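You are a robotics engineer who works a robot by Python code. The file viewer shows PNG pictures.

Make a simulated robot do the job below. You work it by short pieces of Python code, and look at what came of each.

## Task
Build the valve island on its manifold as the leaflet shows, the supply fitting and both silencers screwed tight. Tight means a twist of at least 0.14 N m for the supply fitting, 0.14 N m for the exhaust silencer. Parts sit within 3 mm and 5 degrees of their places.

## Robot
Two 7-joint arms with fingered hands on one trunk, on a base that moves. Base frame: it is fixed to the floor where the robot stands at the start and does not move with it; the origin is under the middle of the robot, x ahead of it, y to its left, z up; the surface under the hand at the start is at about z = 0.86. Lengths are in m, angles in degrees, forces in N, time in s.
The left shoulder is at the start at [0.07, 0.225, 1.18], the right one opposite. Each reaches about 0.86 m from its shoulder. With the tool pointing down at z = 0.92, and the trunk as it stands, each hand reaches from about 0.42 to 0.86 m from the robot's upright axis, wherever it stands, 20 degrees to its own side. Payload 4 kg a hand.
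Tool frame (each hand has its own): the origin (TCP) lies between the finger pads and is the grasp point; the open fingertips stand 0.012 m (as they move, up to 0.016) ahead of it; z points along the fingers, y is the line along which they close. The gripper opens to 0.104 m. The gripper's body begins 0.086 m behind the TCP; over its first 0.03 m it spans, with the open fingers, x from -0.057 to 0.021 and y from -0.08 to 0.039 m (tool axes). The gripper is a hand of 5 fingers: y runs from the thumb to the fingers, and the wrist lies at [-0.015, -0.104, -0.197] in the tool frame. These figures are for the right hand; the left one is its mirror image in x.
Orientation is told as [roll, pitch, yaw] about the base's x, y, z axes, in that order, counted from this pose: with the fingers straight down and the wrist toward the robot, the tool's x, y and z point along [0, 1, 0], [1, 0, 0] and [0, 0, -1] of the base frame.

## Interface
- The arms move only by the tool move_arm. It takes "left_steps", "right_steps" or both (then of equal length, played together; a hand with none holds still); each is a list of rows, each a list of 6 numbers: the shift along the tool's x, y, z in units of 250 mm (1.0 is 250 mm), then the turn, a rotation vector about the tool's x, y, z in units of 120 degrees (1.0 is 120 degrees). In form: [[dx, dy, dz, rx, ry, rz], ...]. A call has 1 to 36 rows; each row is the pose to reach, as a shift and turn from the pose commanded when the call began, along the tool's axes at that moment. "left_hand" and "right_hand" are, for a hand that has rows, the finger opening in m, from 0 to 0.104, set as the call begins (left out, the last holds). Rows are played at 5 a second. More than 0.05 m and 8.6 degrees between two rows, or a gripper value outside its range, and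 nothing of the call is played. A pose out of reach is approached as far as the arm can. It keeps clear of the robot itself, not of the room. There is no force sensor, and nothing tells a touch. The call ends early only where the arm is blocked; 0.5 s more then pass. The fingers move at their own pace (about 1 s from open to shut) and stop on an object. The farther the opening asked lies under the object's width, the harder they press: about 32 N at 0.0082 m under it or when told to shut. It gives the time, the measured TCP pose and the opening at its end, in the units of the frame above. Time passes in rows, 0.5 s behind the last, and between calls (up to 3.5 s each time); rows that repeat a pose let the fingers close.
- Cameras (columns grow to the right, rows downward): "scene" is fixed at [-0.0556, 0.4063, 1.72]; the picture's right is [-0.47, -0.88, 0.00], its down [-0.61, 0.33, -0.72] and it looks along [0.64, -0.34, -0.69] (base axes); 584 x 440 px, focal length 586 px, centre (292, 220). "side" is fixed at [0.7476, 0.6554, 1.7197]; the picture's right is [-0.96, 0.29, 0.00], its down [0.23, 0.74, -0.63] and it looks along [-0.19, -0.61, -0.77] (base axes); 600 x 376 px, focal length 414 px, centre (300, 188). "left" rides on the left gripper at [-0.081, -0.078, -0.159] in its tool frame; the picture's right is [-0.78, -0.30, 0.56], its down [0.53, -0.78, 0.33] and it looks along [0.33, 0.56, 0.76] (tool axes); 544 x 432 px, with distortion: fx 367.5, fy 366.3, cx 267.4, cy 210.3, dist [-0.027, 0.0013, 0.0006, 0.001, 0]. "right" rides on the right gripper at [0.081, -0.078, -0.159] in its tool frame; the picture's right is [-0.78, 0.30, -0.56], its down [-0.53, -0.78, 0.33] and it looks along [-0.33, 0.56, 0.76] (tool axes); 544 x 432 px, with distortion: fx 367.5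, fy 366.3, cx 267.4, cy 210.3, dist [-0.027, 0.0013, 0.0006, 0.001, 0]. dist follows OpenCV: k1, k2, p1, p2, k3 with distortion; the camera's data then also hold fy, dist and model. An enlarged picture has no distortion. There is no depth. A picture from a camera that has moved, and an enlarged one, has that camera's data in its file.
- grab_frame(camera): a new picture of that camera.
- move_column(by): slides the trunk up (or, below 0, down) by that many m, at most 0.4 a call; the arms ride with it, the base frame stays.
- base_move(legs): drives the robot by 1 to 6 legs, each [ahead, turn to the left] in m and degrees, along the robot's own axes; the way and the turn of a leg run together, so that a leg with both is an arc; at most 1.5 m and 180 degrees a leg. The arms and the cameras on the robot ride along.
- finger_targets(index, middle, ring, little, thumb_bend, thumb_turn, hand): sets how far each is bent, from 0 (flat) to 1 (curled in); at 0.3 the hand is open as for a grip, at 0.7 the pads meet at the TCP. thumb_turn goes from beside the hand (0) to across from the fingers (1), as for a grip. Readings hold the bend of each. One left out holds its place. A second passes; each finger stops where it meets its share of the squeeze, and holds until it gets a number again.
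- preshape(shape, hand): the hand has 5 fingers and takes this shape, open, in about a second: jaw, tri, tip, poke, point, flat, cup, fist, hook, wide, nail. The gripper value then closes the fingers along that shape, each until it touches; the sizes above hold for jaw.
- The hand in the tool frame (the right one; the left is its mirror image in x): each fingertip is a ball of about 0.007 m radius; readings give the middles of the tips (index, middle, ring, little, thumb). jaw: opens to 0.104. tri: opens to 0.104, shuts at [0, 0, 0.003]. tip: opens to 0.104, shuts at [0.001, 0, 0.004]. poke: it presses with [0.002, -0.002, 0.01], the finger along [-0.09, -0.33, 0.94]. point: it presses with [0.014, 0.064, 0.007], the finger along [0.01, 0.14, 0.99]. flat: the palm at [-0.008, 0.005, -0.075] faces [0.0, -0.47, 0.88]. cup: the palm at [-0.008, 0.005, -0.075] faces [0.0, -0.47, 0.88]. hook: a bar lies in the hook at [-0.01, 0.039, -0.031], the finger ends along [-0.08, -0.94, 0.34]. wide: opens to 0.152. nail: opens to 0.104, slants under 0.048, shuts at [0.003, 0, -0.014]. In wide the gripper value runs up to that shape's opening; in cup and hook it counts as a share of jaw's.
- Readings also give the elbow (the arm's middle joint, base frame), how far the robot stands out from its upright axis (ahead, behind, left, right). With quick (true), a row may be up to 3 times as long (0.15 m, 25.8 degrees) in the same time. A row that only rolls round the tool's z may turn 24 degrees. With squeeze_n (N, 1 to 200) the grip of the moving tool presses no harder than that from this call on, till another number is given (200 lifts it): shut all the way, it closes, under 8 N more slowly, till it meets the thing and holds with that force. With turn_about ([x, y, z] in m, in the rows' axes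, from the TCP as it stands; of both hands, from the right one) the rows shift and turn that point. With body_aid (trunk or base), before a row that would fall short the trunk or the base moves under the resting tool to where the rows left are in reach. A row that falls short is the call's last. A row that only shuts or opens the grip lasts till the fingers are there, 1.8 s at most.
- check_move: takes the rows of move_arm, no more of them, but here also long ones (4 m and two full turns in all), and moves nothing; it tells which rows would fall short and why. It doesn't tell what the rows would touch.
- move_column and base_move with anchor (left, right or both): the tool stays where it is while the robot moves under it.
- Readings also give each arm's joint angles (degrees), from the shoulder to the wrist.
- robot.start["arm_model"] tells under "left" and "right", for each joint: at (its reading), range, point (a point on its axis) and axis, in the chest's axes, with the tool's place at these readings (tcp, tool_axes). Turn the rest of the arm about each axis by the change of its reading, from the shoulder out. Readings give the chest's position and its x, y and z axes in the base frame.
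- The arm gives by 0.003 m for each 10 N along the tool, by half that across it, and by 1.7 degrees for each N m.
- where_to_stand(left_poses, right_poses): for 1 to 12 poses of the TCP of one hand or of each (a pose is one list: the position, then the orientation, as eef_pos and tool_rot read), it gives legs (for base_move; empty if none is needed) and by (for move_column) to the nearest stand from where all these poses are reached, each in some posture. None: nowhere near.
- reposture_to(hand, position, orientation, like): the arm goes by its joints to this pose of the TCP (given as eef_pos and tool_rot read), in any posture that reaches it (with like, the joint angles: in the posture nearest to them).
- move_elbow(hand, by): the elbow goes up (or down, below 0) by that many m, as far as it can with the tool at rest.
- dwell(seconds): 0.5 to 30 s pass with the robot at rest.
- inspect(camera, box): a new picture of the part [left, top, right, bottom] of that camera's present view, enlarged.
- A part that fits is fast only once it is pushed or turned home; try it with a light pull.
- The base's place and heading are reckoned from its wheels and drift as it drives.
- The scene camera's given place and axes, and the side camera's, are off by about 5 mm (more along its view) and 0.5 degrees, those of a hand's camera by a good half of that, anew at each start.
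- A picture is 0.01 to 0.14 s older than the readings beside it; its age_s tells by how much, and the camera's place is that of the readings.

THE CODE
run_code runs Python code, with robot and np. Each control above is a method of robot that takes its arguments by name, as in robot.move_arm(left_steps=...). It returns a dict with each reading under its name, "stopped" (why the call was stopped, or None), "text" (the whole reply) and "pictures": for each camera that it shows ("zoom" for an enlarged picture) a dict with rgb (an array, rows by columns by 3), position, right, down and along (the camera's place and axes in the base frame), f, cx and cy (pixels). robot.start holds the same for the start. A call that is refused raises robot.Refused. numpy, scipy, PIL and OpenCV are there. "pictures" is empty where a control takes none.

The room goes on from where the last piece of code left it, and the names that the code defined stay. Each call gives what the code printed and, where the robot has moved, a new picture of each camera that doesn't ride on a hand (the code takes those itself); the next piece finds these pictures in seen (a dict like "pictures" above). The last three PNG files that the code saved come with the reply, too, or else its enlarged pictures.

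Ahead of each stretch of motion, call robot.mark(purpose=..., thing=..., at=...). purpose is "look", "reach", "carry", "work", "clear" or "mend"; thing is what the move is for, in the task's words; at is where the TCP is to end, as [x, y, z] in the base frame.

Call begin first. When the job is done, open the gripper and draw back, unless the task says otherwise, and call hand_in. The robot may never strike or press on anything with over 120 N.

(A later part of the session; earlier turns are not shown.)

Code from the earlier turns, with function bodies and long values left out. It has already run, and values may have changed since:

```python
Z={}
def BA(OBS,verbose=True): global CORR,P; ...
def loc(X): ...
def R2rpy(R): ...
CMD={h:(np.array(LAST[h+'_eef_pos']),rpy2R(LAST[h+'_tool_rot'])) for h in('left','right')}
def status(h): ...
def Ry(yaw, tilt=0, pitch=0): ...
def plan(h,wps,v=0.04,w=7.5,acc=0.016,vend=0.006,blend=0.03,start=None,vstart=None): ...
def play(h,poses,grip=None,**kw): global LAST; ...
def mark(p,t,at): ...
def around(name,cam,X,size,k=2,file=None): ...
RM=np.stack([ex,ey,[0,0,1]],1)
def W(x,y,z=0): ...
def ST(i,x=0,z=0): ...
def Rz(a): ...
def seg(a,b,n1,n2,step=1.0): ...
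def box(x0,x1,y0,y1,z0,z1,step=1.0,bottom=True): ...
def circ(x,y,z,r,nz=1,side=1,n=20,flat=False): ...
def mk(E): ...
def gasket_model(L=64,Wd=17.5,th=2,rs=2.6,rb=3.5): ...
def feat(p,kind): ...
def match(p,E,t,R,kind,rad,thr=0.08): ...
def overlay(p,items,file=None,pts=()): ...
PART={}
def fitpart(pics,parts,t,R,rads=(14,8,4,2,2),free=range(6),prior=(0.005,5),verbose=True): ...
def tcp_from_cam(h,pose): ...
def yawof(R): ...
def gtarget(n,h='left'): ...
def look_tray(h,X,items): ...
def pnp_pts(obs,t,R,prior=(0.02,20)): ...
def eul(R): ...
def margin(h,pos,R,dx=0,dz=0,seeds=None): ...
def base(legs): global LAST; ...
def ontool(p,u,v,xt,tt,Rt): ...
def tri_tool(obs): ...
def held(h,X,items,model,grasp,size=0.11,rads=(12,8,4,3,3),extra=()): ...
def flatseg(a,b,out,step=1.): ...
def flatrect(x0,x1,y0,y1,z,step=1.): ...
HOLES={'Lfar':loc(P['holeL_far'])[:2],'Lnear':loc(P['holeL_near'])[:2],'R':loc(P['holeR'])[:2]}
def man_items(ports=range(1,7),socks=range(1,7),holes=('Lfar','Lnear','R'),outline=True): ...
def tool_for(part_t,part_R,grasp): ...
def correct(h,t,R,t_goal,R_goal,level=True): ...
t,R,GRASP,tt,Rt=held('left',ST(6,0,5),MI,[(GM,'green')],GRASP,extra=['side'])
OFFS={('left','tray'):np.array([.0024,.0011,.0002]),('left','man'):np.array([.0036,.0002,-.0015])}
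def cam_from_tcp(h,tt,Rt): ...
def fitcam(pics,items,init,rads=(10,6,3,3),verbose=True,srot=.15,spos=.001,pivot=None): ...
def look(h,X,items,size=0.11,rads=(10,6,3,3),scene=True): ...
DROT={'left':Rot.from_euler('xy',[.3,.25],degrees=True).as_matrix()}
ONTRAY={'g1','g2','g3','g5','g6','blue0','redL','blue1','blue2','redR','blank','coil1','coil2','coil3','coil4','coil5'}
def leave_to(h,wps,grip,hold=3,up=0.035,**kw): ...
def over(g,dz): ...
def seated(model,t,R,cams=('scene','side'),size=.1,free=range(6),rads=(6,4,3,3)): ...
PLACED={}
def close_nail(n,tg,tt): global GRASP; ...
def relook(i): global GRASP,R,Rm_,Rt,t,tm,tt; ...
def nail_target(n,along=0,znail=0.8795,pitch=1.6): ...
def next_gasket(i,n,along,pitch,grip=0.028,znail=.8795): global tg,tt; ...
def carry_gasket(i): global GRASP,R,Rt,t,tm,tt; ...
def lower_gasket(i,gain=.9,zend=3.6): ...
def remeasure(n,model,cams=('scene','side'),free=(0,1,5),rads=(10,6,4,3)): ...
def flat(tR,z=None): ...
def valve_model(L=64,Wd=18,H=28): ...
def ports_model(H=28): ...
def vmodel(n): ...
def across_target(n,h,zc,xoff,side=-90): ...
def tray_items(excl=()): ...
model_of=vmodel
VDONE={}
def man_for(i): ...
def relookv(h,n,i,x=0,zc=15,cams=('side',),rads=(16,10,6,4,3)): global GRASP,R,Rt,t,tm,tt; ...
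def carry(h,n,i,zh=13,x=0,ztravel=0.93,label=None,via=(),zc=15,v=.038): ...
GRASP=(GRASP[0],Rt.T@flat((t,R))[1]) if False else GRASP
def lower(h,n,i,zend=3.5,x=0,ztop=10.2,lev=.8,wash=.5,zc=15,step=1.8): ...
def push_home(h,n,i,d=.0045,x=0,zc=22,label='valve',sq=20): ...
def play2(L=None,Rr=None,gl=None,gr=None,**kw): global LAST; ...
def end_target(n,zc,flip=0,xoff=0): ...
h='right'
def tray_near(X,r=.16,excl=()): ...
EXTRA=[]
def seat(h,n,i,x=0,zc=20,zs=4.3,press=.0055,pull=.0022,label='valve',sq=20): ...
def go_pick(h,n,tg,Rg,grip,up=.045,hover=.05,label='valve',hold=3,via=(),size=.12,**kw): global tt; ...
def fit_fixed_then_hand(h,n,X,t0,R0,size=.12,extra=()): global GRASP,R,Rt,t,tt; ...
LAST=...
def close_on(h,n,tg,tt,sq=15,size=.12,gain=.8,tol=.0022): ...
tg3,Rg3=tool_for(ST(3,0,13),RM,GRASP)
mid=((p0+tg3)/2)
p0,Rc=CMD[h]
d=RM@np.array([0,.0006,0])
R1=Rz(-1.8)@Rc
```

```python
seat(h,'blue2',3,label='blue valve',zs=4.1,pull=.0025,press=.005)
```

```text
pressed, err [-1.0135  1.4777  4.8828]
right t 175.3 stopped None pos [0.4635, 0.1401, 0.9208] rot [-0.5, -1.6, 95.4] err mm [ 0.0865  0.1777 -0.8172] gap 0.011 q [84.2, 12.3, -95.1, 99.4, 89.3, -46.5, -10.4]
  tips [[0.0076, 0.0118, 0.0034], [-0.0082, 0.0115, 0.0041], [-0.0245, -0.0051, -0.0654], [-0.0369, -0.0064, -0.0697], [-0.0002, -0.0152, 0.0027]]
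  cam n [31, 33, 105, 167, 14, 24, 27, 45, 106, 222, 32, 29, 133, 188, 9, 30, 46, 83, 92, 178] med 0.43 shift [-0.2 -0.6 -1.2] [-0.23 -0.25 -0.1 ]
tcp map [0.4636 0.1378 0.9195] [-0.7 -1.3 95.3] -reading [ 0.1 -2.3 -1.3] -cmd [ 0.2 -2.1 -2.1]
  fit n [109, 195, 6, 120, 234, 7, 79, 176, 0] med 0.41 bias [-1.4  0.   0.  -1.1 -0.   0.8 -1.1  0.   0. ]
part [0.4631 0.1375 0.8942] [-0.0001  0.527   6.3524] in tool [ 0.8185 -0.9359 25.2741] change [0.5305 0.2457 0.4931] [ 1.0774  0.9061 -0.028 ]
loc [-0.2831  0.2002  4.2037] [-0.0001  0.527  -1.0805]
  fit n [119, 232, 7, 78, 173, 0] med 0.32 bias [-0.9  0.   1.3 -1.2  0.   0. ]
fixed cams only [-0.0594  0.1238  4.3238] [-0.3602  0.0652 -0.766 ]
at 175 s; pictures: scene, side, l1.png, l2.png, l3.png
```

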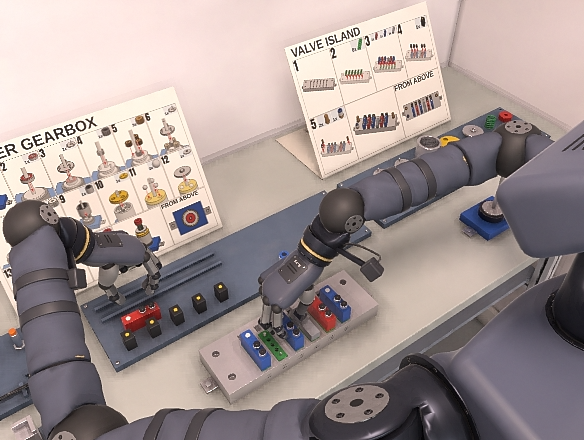

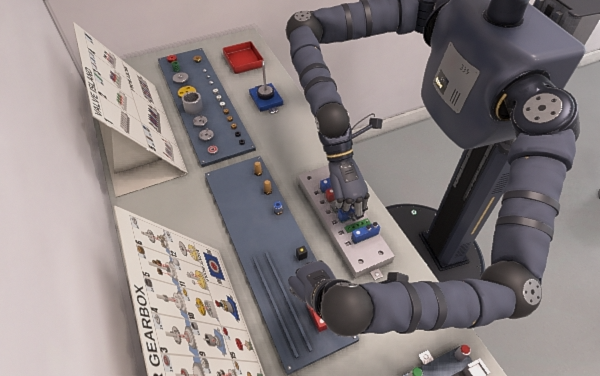

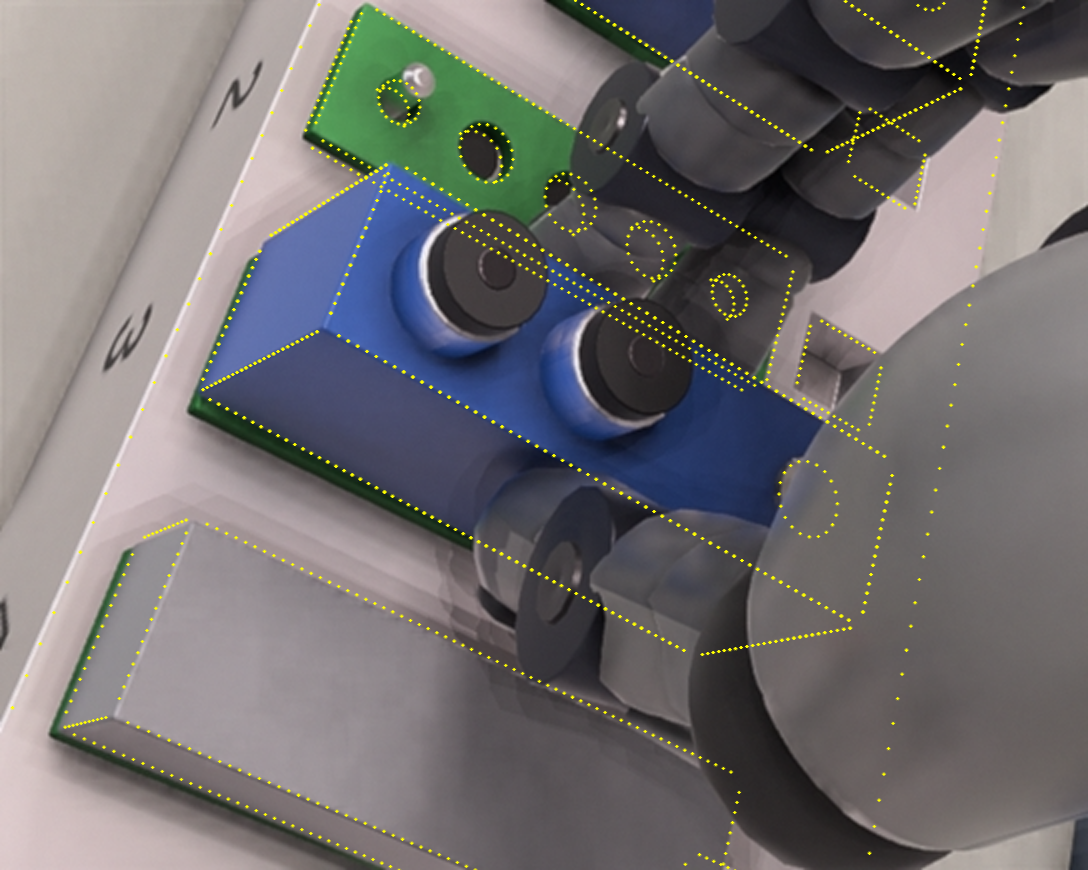

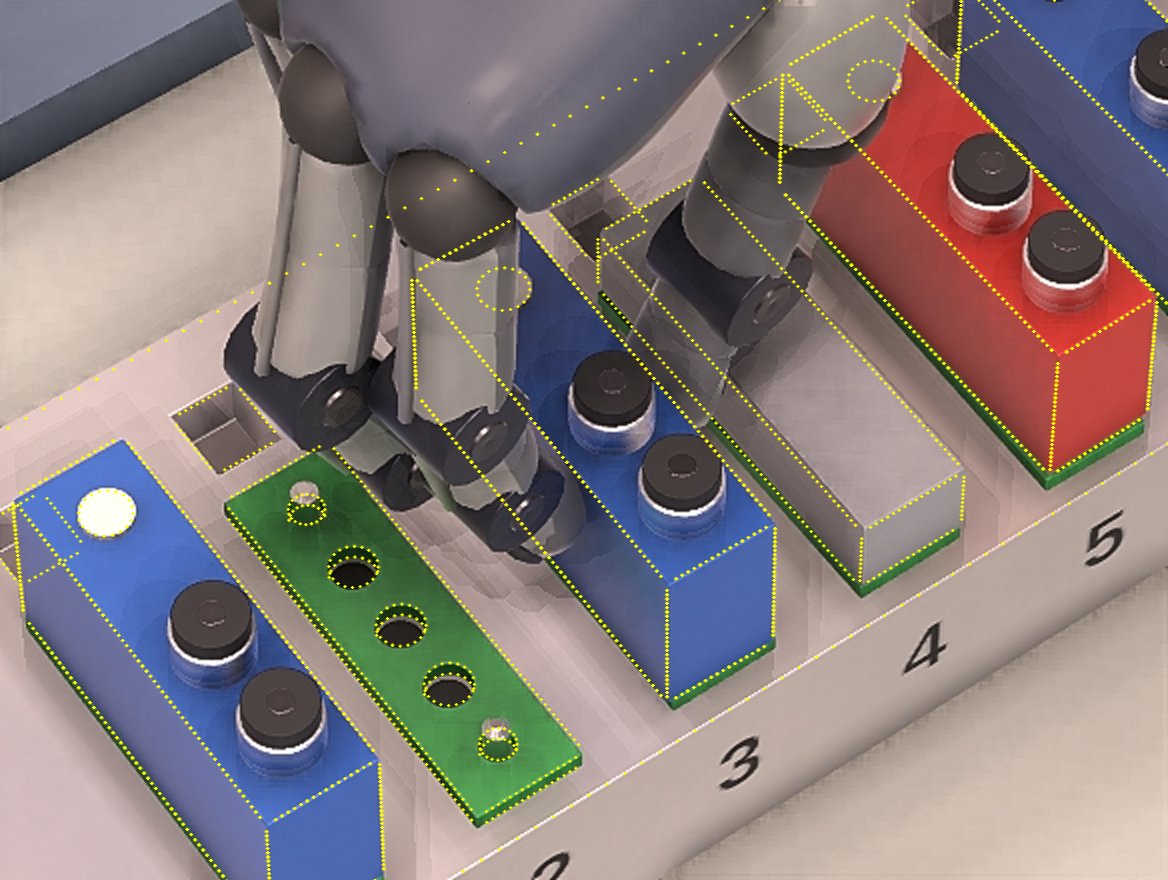

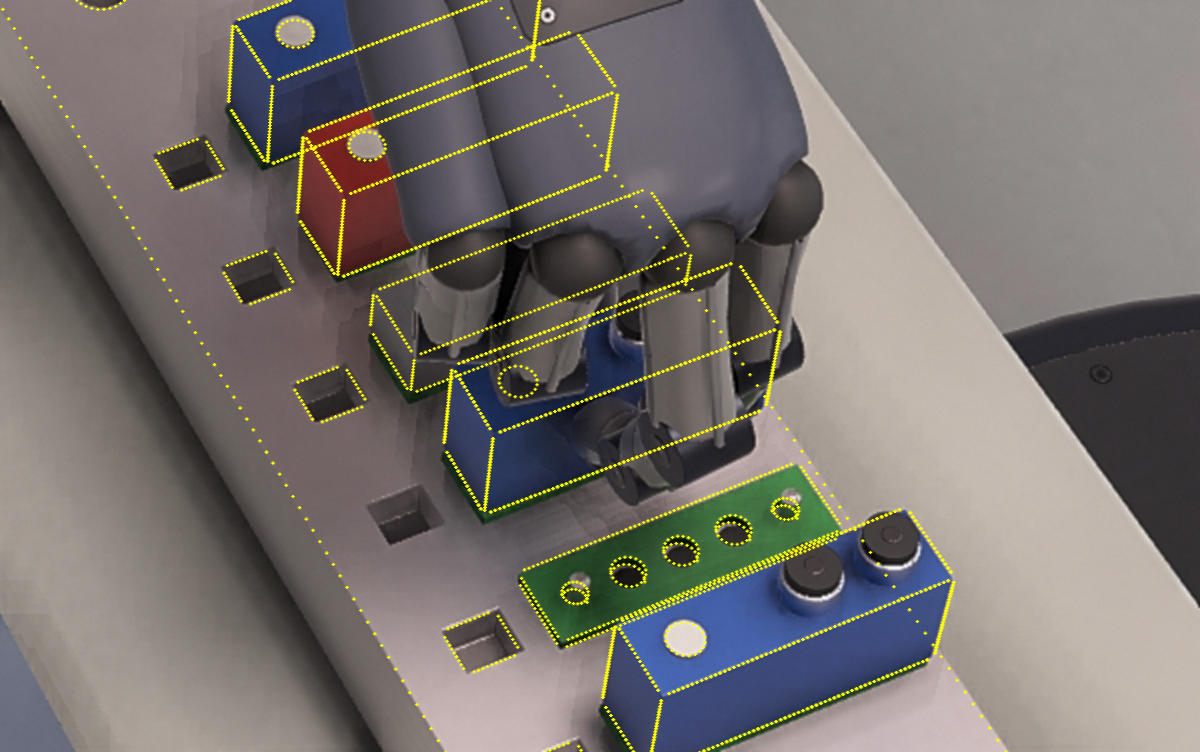

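```python
VDONE[3]='blue2'; PLACED['V3']=flat((t,R))
remeasure('redL',vmodel('redL'),cams=('scene',))
tg,Rg=end_target('redL',.0195,-180); tg=tg-Rg@np.array([0,.002,0])
qR=LAST['right_joint angles']
for yw in (60,90,110,130,150,170): print(yw,[round(margin('right',X_,Ry(yw),dx=.057,seeds=[qR])[0],1) for X_ in ([.645,-.078,.905],[.65,-.12,.99],W(*HOLES['R'],30))])
mark('reach','red valve',tg)
LAST=robot.preshape(shape='tip',hand='left')
p0,Rc=CMD['right']
Rr=[(p0,Rc)]*2+plan('right',[(p0+[0,0,.055],Rc),(np.array([.65,-.13,1.0]),Ry(95))],vstart=.004,blend=.025)
g=(tg-OFFS['left','tray']+[.001,-.001,0],DROT['left'].T@Rg)
L=plan('left',[g],vend=.002,vstart=.003,v=.009,acc=.003); print(len(L),len(Rr))
play2(L,Rr,0.080,0.030); h='left'; status('left'); status('right')
X=PART['redL'][0]+[0,0,.015]; its=tray_near(X)
a,c_,tt,Rt=look(h,X,its,.12); print('to go',(tg-tt)*1000); s_=around('a_s','side',X,.12)
tp=tt+np.array(LAST[h+'_fingertips'])@Rt.T; B=[(tp[0],.007),(tp[4],.0085)]
overlay(a,its,'l1.png',B);overlay(c_,its,'l2.png',B);overlay(s_,its,'l3.png',B);
```

```text
fit n [149, 257, 20] med 0.37 bias [-0.4  0.   1.1]
redL [0.6198 0.3457 0.8734] 95.19862877283707 moved [-0.3252 -0.0513  0.    ]
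60 [np.float64(55.6), np.float64(51.5), np.float64(29.8)]
90 [np.float64(47.3), np.float64(40.2), np.float64(41.2)]
110 [np.float64(36.7), np.float64(28.3), np.float64(50.1)]
130 [np.float64(21.4), np.float64(14.6), np.float64(40.6)]
150 [np.float64(9.1), np.float64(3.3), np.float64(29.7)]
170 [-1, np.float64(0.0), np.float64(19.1)]
10 15
left t 179.7 stopped None pos [0.619, 0.3481, 0.8967] rot [0.2, -0.2, -84.7] err mm [0.7896 2.0861 0.8348] gap 0.0798 q [49.9, 47.4, -33.0, 68.8, 92.8, -93.1, -75.4]
  tips [[0.0001, 0.0472, 0.0046], [0.0098, -0.0046, -0.047], [0.0246, -0.0067, -0.055], [0.0372, -0.0088, -0.0618], [-0.0003, -0.0475, 0.0029]]
right t 179.7 stopped None pos [0.6505, -0.1299, 1.0002] rot [-0.1, 0.0, 95.5] err mm [0.5 0.1 0.2] gap 0.0309 q [86.7, 34.5, -80.6, 70.7, 117.0, -77.4, -61.5]
  tips [[0.0092, 0.022, 0.0041], [-0.0082, 0.0217, 0.0042], [-0.025, -0.0072, -0.0552], [-0.0366, -0.0078, -0.062], [-0.001, -0.0232, 0.0025]]
  cam n [12, 15, 169, 281, 20, 15, 20, 174, 230, 20, 20, 20, 13, 39, 42] med 0.23 shift [-0.1  0.3  0.9] [ 0.06  0.04 -0.23]
tcp map [0.6201 0.3472 0.8974] [ -0.1   0.2 -84.9] -reading [ 1.1 -0.9  0.7] -cmd [1.9 1.2 1.6]
to go [-0.5231  0.4541 -1.0261]
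at 180 s; pictures: scene, side, l1.png, l2.png, l3.png
```

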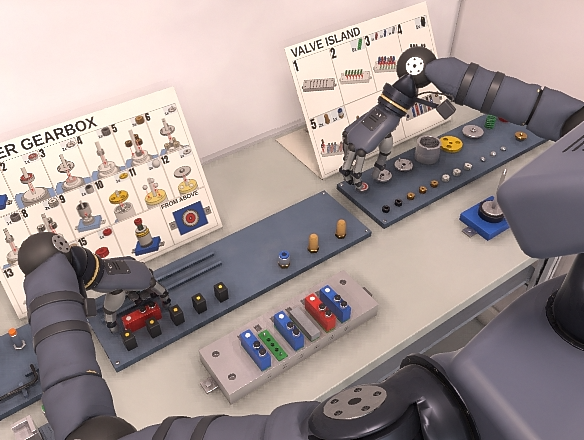

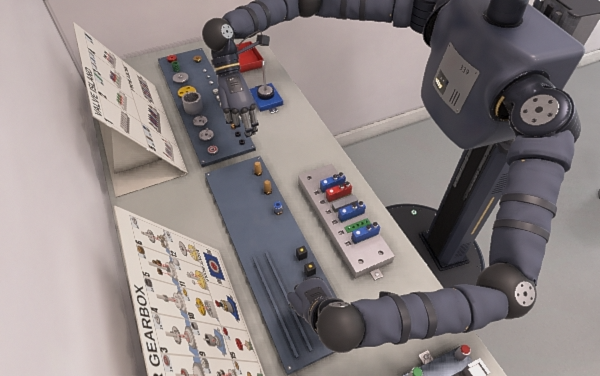

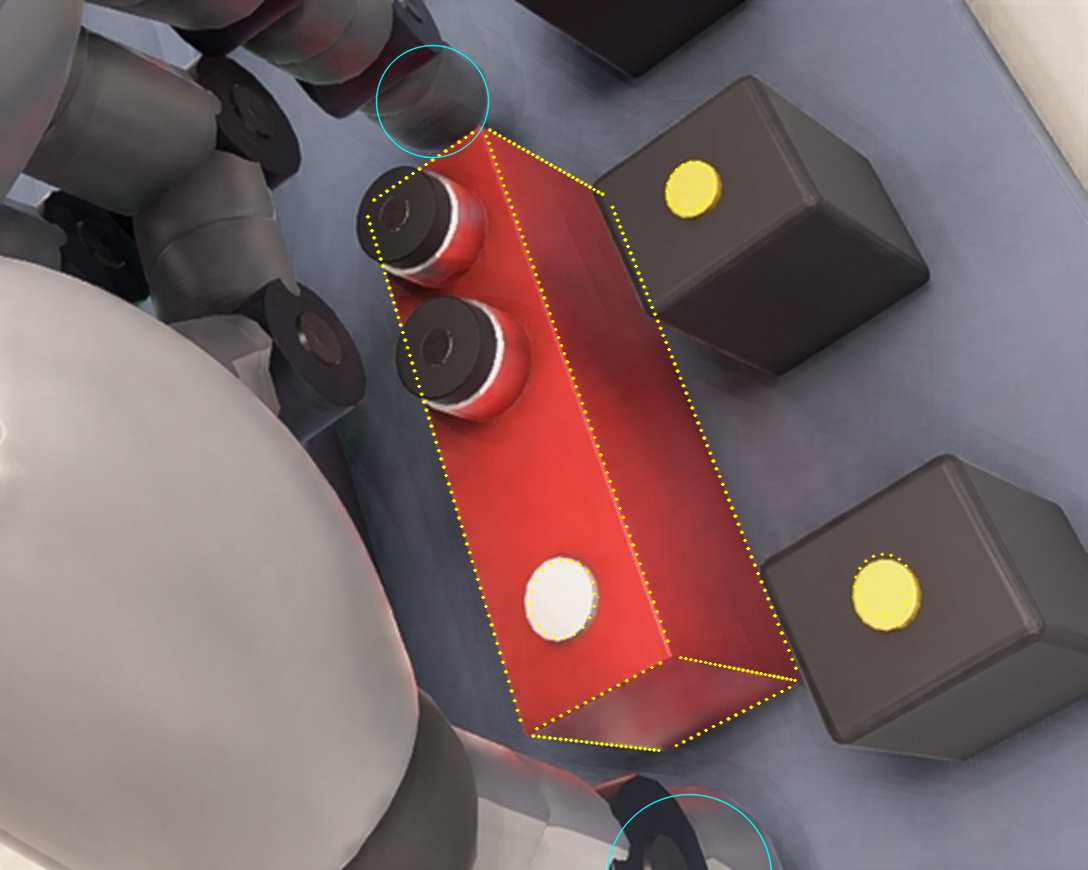

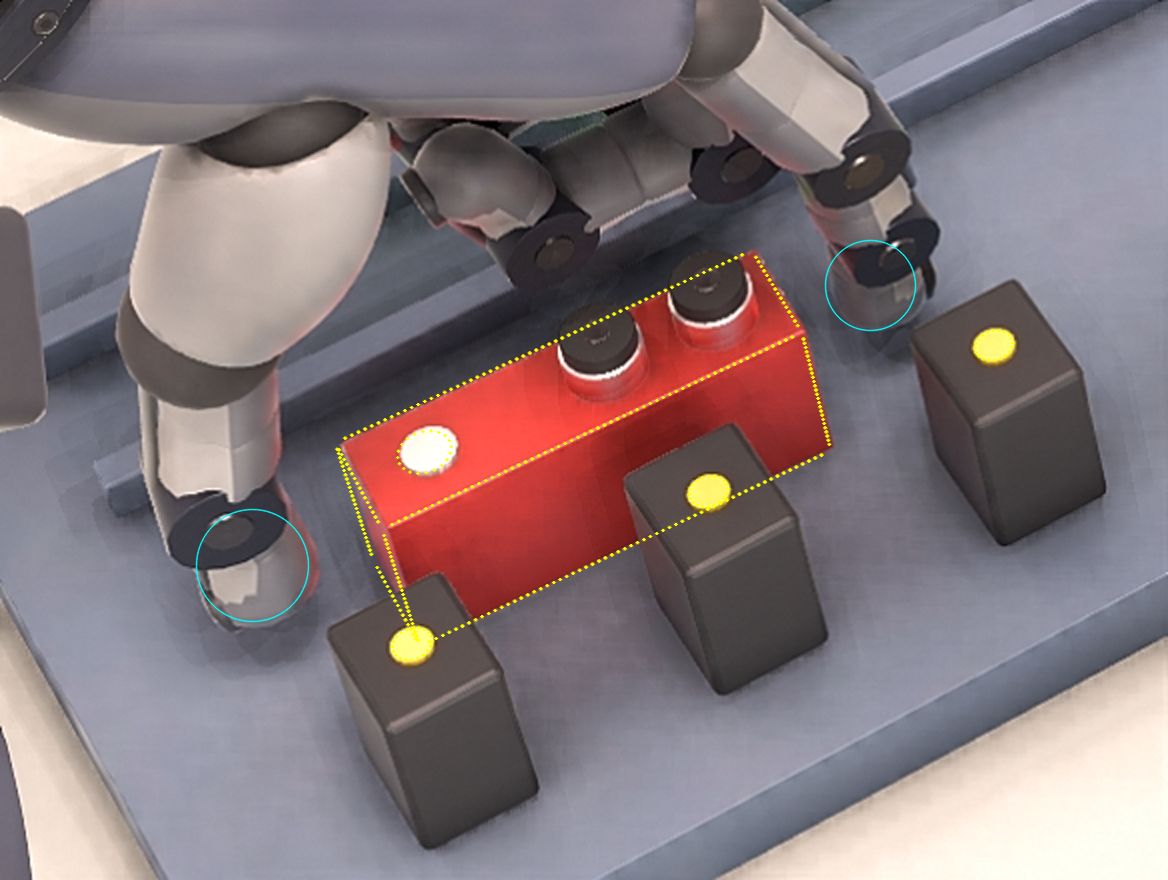

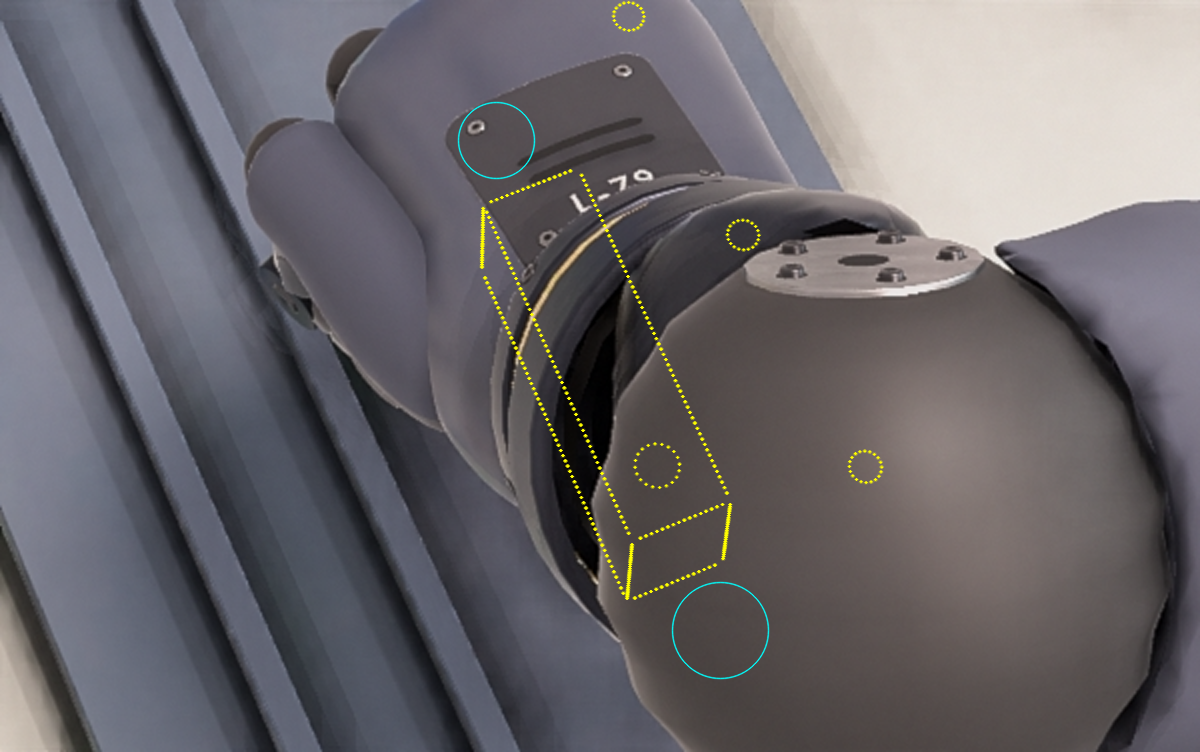

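```python
def grab(h,n,tg,tt,sq=15,size=.12,gain=.8,tol=.0022,cams=('scene',),zc=.012,rads=(12,8,4,3,3)):
    global GRASP,t,R,Rt
    p0,Rc=CMD[h]; p1=p0+(tg-tt)*gain
    if np.linalg.norm(tg-tt)>tol: play(h,[(p1,Rc)]*2,0.0,squeeze_n=sq)
    play(h,[CMD[h]],0.0,squeeze_n=sq); status(h); ONTRAY.discard(n); X=PART[n][0]+[0,0,zc]
    a,c_,t2,Rt=look(h,X,tray_near(X)+EXTRA,size); pics=[a]+[c_ if c=='scene' else around('a_s','side',X,size) for c in cams]
    t,R=fitpart(pics,model_of(n),*PART[n],rads=rads); GRASP=(Rt.T@(t-t2),Rt.T@R); print(t,eul(R),'moved',(t-PART[n][0])*1000,'in tool',GRASP[0]*1000)
    its=tray_near(X)+[(E,k,t,R) for E,k in model_of(n)]
    for j,p in enumerate(pics): overlay(p,its,'l%d.png'%(j+1))
grab(h,'redL',tg,tt)
print({k:v for k,v in P.items() if k.startswith('coil')})
```

```text
left t 181.4 stopped None pos [0.619, 0.348, 0.8965] rot [0.2, -0.2, -84.7] err mm [0.7896 1.9861 0.6348] gap 0.0591 q [49.9, 47.4, -33.0, 68.8, 92.8, -93.1, -75.4]
  tips [[-0.0007, 0.0371, 0.0039], [0.0089, -0.0042, -0.0527], [0.0248, -0.007, -0.0598], [0.036, -0.0077, -0.0663], [0.0, -0.0355, 0.0031]]
  cam n [20, 20, 20, 20, 20, 20, 14] med 0.08 shift [ 0.7 -0.7 -0.7] [-0.03 -0.01  0.08]
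tcp map [0.6209 0.3461 0.8959] [ -0.    0.1 -84.6] -reading [ 1.9 -1.9 -0.6] -cmd [ 2.7  0.1 -0. ]
  fit n [130, 246, 20, 129, 237, 20] med 0.39 bias [-0.3  0.   1.2 -0.   0.   0.7]
[0.6202 0.3446 0.8729] [-0.2848 -0.3369 95.2309] moved [ 0.358  -1.0537 -0.468 ] in tool [-0.8639  1.4881 22.9212]
{'coil1': array([0.5848, 0.3787, 0.9039]), 'coil2': array([0.5908, 0.3341, 0.9039]), 'coil3': array([0.5966, 0.2895, 0.9038]), 'coil4': array([0.6024, 0.2448, 0.9039]), 'coil5': array([0.6084, 0.2001, 0.9039])}
at 181 s; pictures: scene, side, l1.png, l2.png
```

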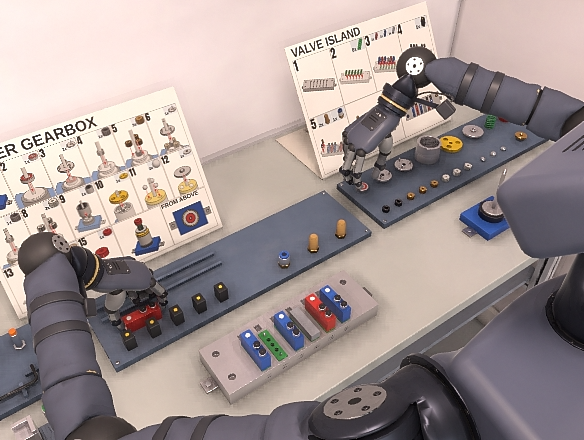

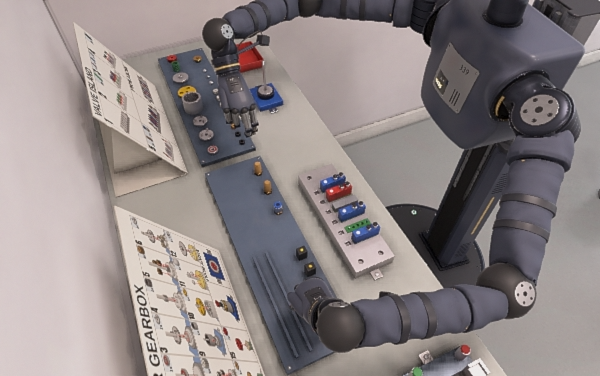

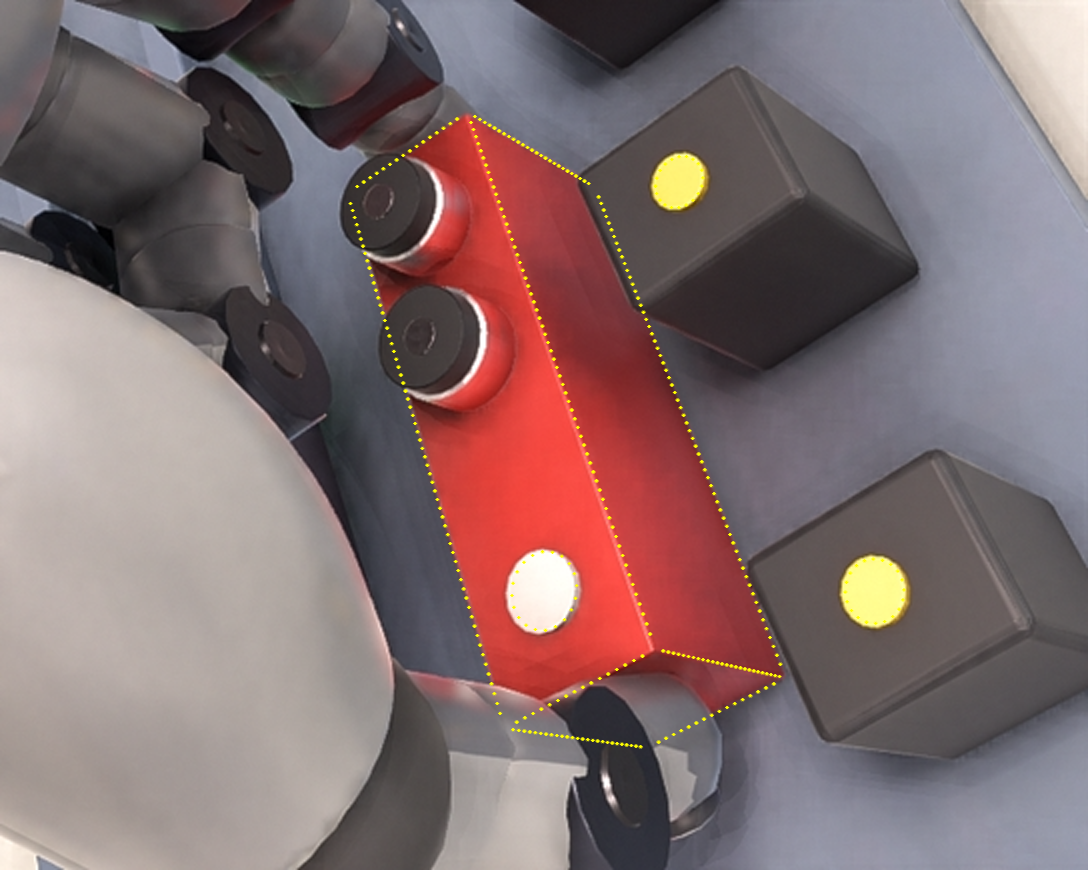

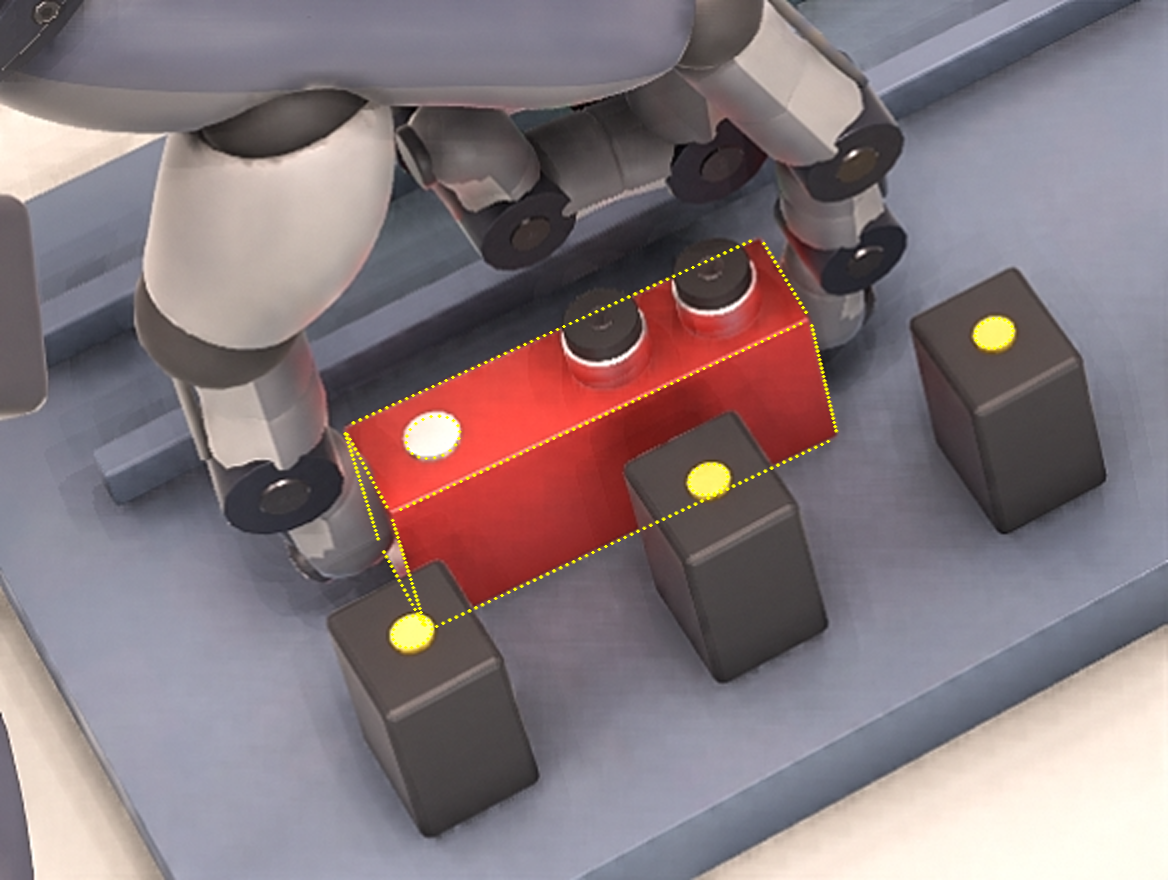

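```python
KEEP={'ca':Z['a_l'],'cc':Z['a_c']}
carry('left','redL',2,ztravel=.947,label='red valve',zc=20,zh=12.5)
```

```text
left t 185.6 stopped None pos [0.4576, 0.1709, 0.9253] rot [-0.3, -0.3, -172.0] err mm [0.7399 1.0127 0.3299] gap 0.0591 q [80.3, 40.7, -87.2, 100.0, 116.7, -102.0, -109.7]
  tips [[-0.0007, 0.0371, 0.0039], [0.0087, -0.0026, -0.0585], [0.025, -0.0038, -0.0657], [0.0374, -0.0058, -0.0721], [0.0, -0.0355, 0.0031]]
  cam n [8, 119, 221, 20, 23, 66, 47, 30, 69, 135, 271, 20, 21, 21, 48, 40, 95] med 0.48 shift [ 0.  -0.8  0.8] [-0.82 -0.29 -0.26]
tcp map [0.4599 0.1687 0.9247] [   0.2   -0.3 -172.3] -reading [ 2.3 -2.2 -0.6] -cmd [ 3.1 -1.2 -0.3]
  fit n [145, 252, 20, 136, 260, 20, 50, 111, 0] med 0.33 bias [-1.  -0.   0.6 -0.6  0.   0.7 -0.5  0.   0. ]
part [0.4583 0.1695 0.9015] [ 0.1464 -0.0279  7.8537] in tool [-1.0903  1.3224 23.1754] change [-0.2264 -0.1657  0.2543] [ 0.1136 -0.6633 -0.2623]
loc [-0.859  -0.3895 11.488 ] [ 0.1464 -0.0279  0.4208]
  fit n [136, 259, 20, 50, 111, 0] med 0.18 bias [-0.7 -0.   0.7 -0.6  0.   0. ]
fixed cams only [-0.8609 -0.3273 11.4926] [ 0.197  -0.0088  0.3902]
at 186 s; pictures: scene, side, l1.png, l2.png, l3.png
```

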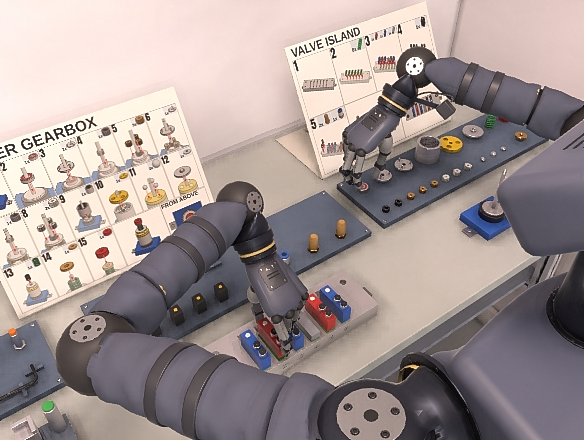

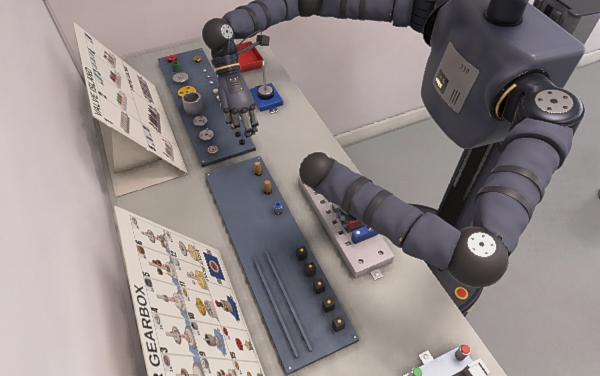

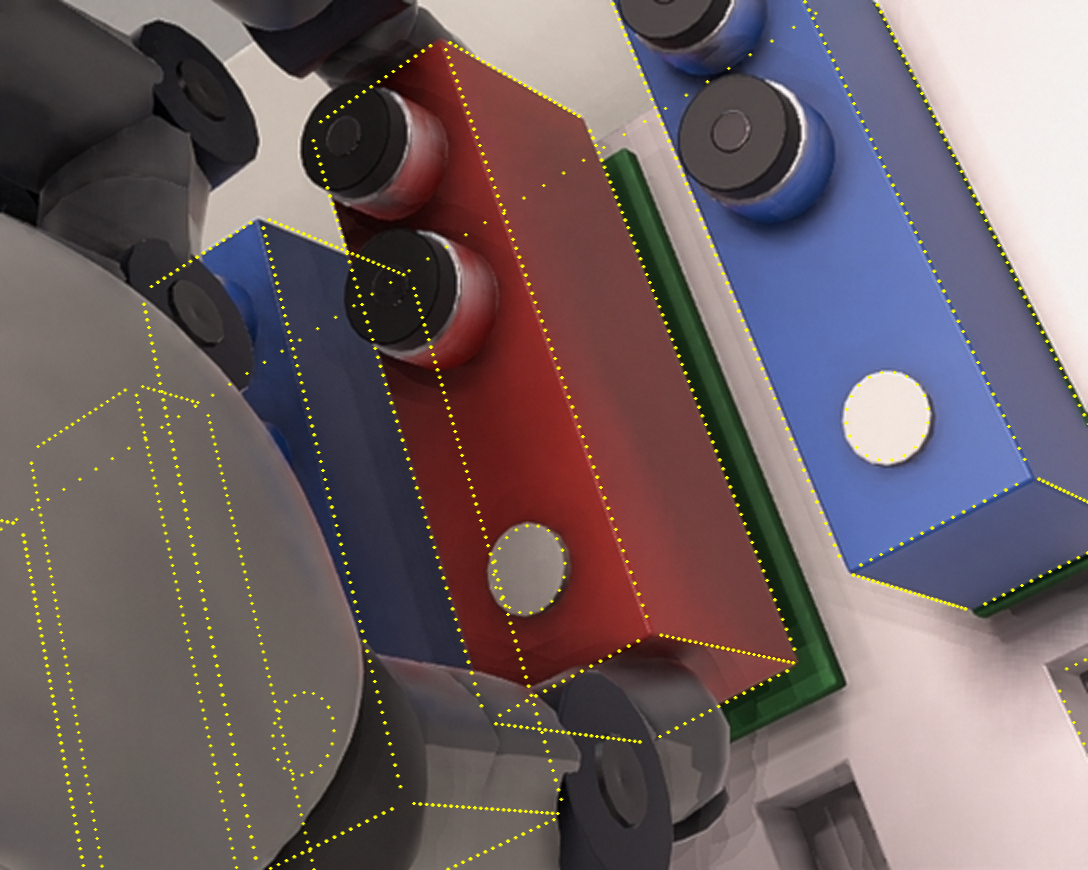

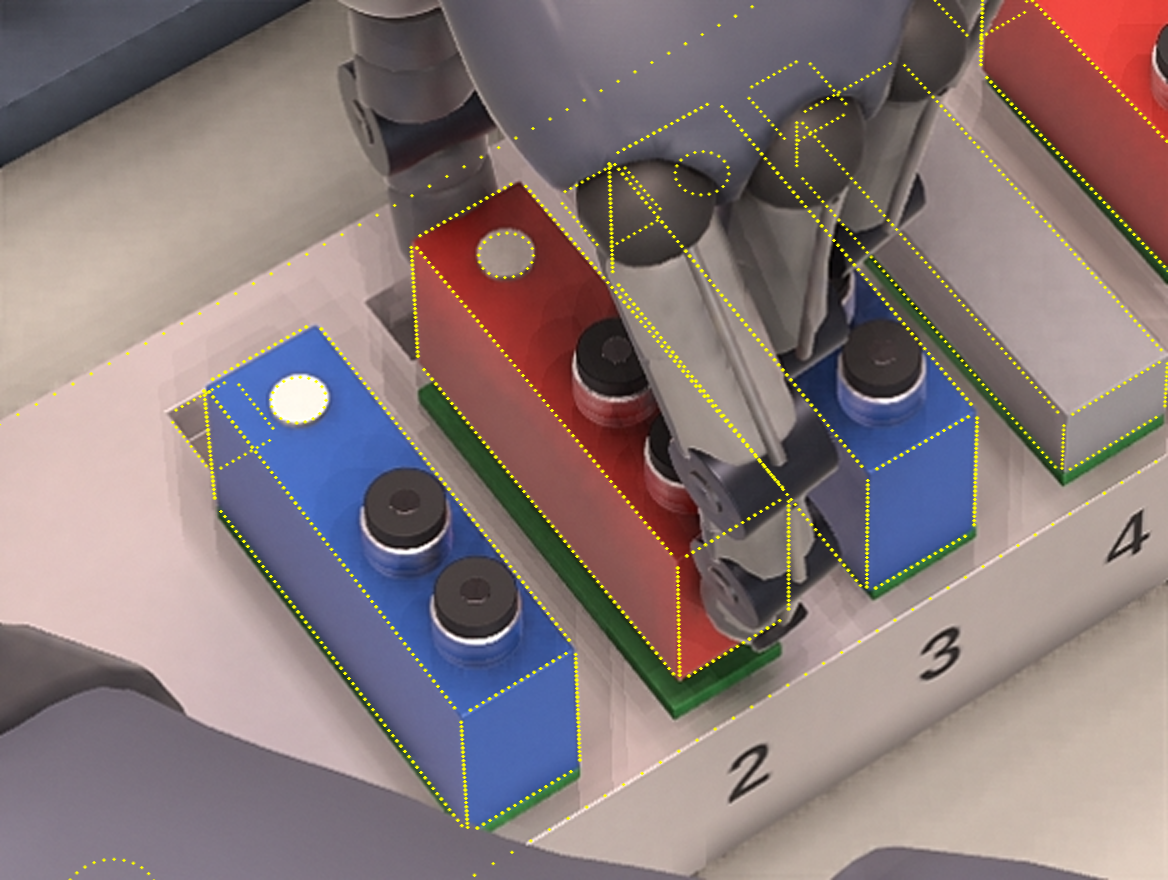

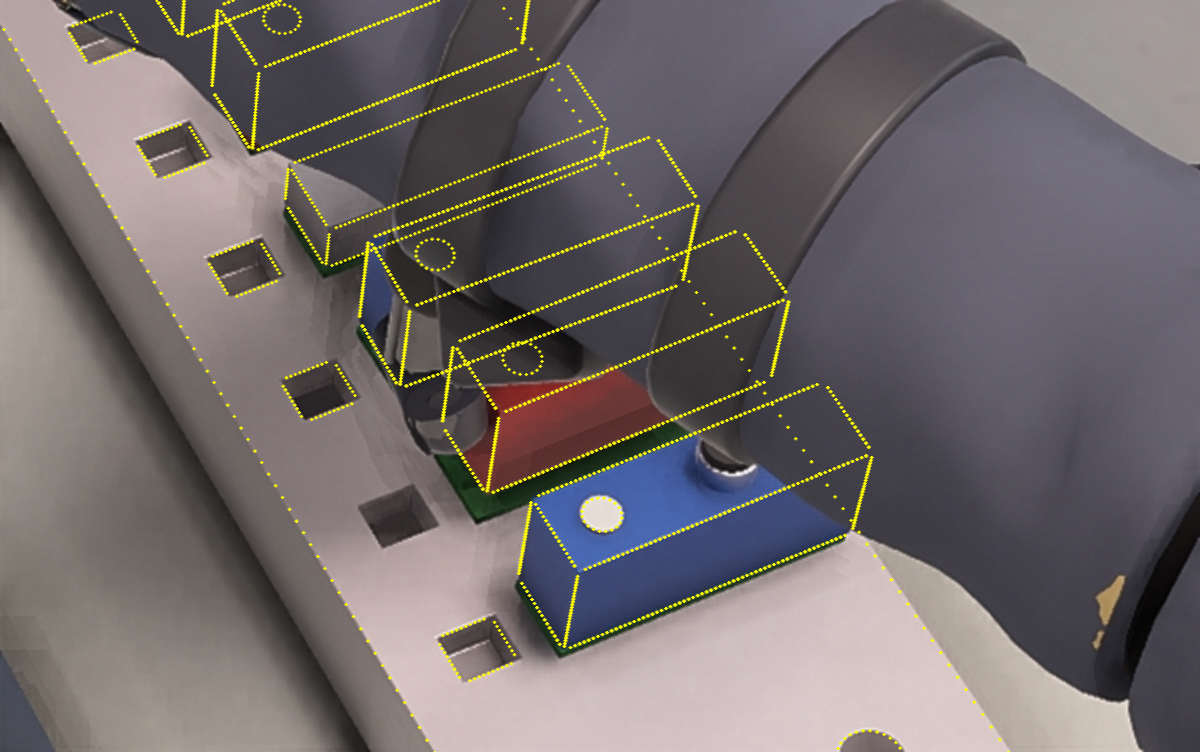

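```python
lower('left','redL',2,zend=6.8,wash=.3,zc=20,ztop=10.3)
if loc(t)[2]<8.3: seat(h,'redL',2,label='red valve',zs=4.1,pull=.0025,press=.0052)
```

```text
left t 186.7 stopped None pos [0.4582, 0.1719, 0.9212] rot [0.1, -0.1, -172.3] err mm [0.8228 1.6162 0.9164] gap 0.0591 q [79.7, 40.7, -87.2, 99.8, 116.1, -101.6, -110.6]
  tips [[-0.0007, 0.0371, 0.0039], [0.0087, -0.0026, -0.0585], [0.025, -0.0038, -0.0657], [0.0374, -0.0058, -0.0721], [0.0, -0.0355, 0.0031]]
  cam n [135, 224, 20, 24, 64, 51, 27, 64, 148, 257, 20, 10, 21, 49, 50, 104] med 0.45 shift [ 0.  -1.5 -0.7] [-0.75 -0.27 -0.24]
tcp map [0.4605 0.1688 0.9193] [   0.5   -0.1 -172.5] -reading [ 2.3 -3.1 -1.9] -cmd [ 3.1 -1.5 -1. ]
  fit n [145, 247, 20, 133, 260, 20, 49, 110, 0] med 0.27 bias [-1.   0.   0.8 -0.7 -0.   1.  -0.7  0.   0. ]
part [0.4591 0.1695 0.8963] [-0.3089 -0.1662  7.5791] in tool [-1.137   1.2621 22.9485] change [-0.0468 -0.0604 -0.2269] [-0.0589  0.124  -0.0017]
loc [-0.1235 -0.4662  6.3339] [-0.3089 -0.1662  0.1462]
  fit n [133, 259, 20, 49, 108, 0] med 0.15 bias [-0.7 -0.   1.  -0.7  0.   0. ]
fixed cams only [-0.1683 -0.4184  6.4113] [-0.2856  0.0426  0.0641]
pressed, err [1.7228 0.4162 3.8339]
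left t 188.4 stopped None pos [0.4592, 0.1705, 0.9188] rot [0.1, -0.2, -172.3] err mm [ 1.8228  0.2162 -2.6661] gap 0.0552 q [79.3, 40.7, -87.1, 99.7, 115.9, -101.7, -110.6]
  tips [[-0.0007, 0.0371, 0.0039], [0.0087, -0.0026, -0.0585], [0.025, -0.0038, -0.0657], [0.0374, -0.0058, -0.0721], [-0.0008, -0.0366, 0.0032]]
  cam n [8, 139, 223, 20, 30, 92, 47, 27, 65, 147, 251, 20, 43, 20, 50, 57, 114] med 0.58 shift [-0.9  0.4 -0.7] [-0.49 -0.33 -0.26]
tcp map [0.4606 0.1689 0.9167] [   0.3   -0.1 -172.6] -reading [ 1.4 -1.6 -2.1] -cmd [ 3.2 -1.4 -4.8]
  fit n [145, 250, 20, 135, 262, 20, 49, 104, 0] med 0.51 bias [-1.9 -0.   1.2 -1.2 -0.   0.8 -1.5  0.   0. ]
part [0.4591 0.1703 0.8938] [ 0.5782 -0.4753  8.5865] in tool [-1.7475  1.2406 22.8391] change [-0.6105 -0.0214 -0.1095] [ 0.3127 -0.6388 -1.0372]
loc [0.0241 0.3194 3.8455] [ 0.5782 -0.4753  1.1535]
  fit n [135, 260, 20, 49, 102, 0] med 0.31 bias [-0.8  0.   0.5 -1.2  0.   0. ]
fixed cams only [-0.2353  0.0859  3.9601] [-0.0709  0.3097  0.9957]
at 188 s; pictures: scene, side, l1.png, l2.png, l3.png
```

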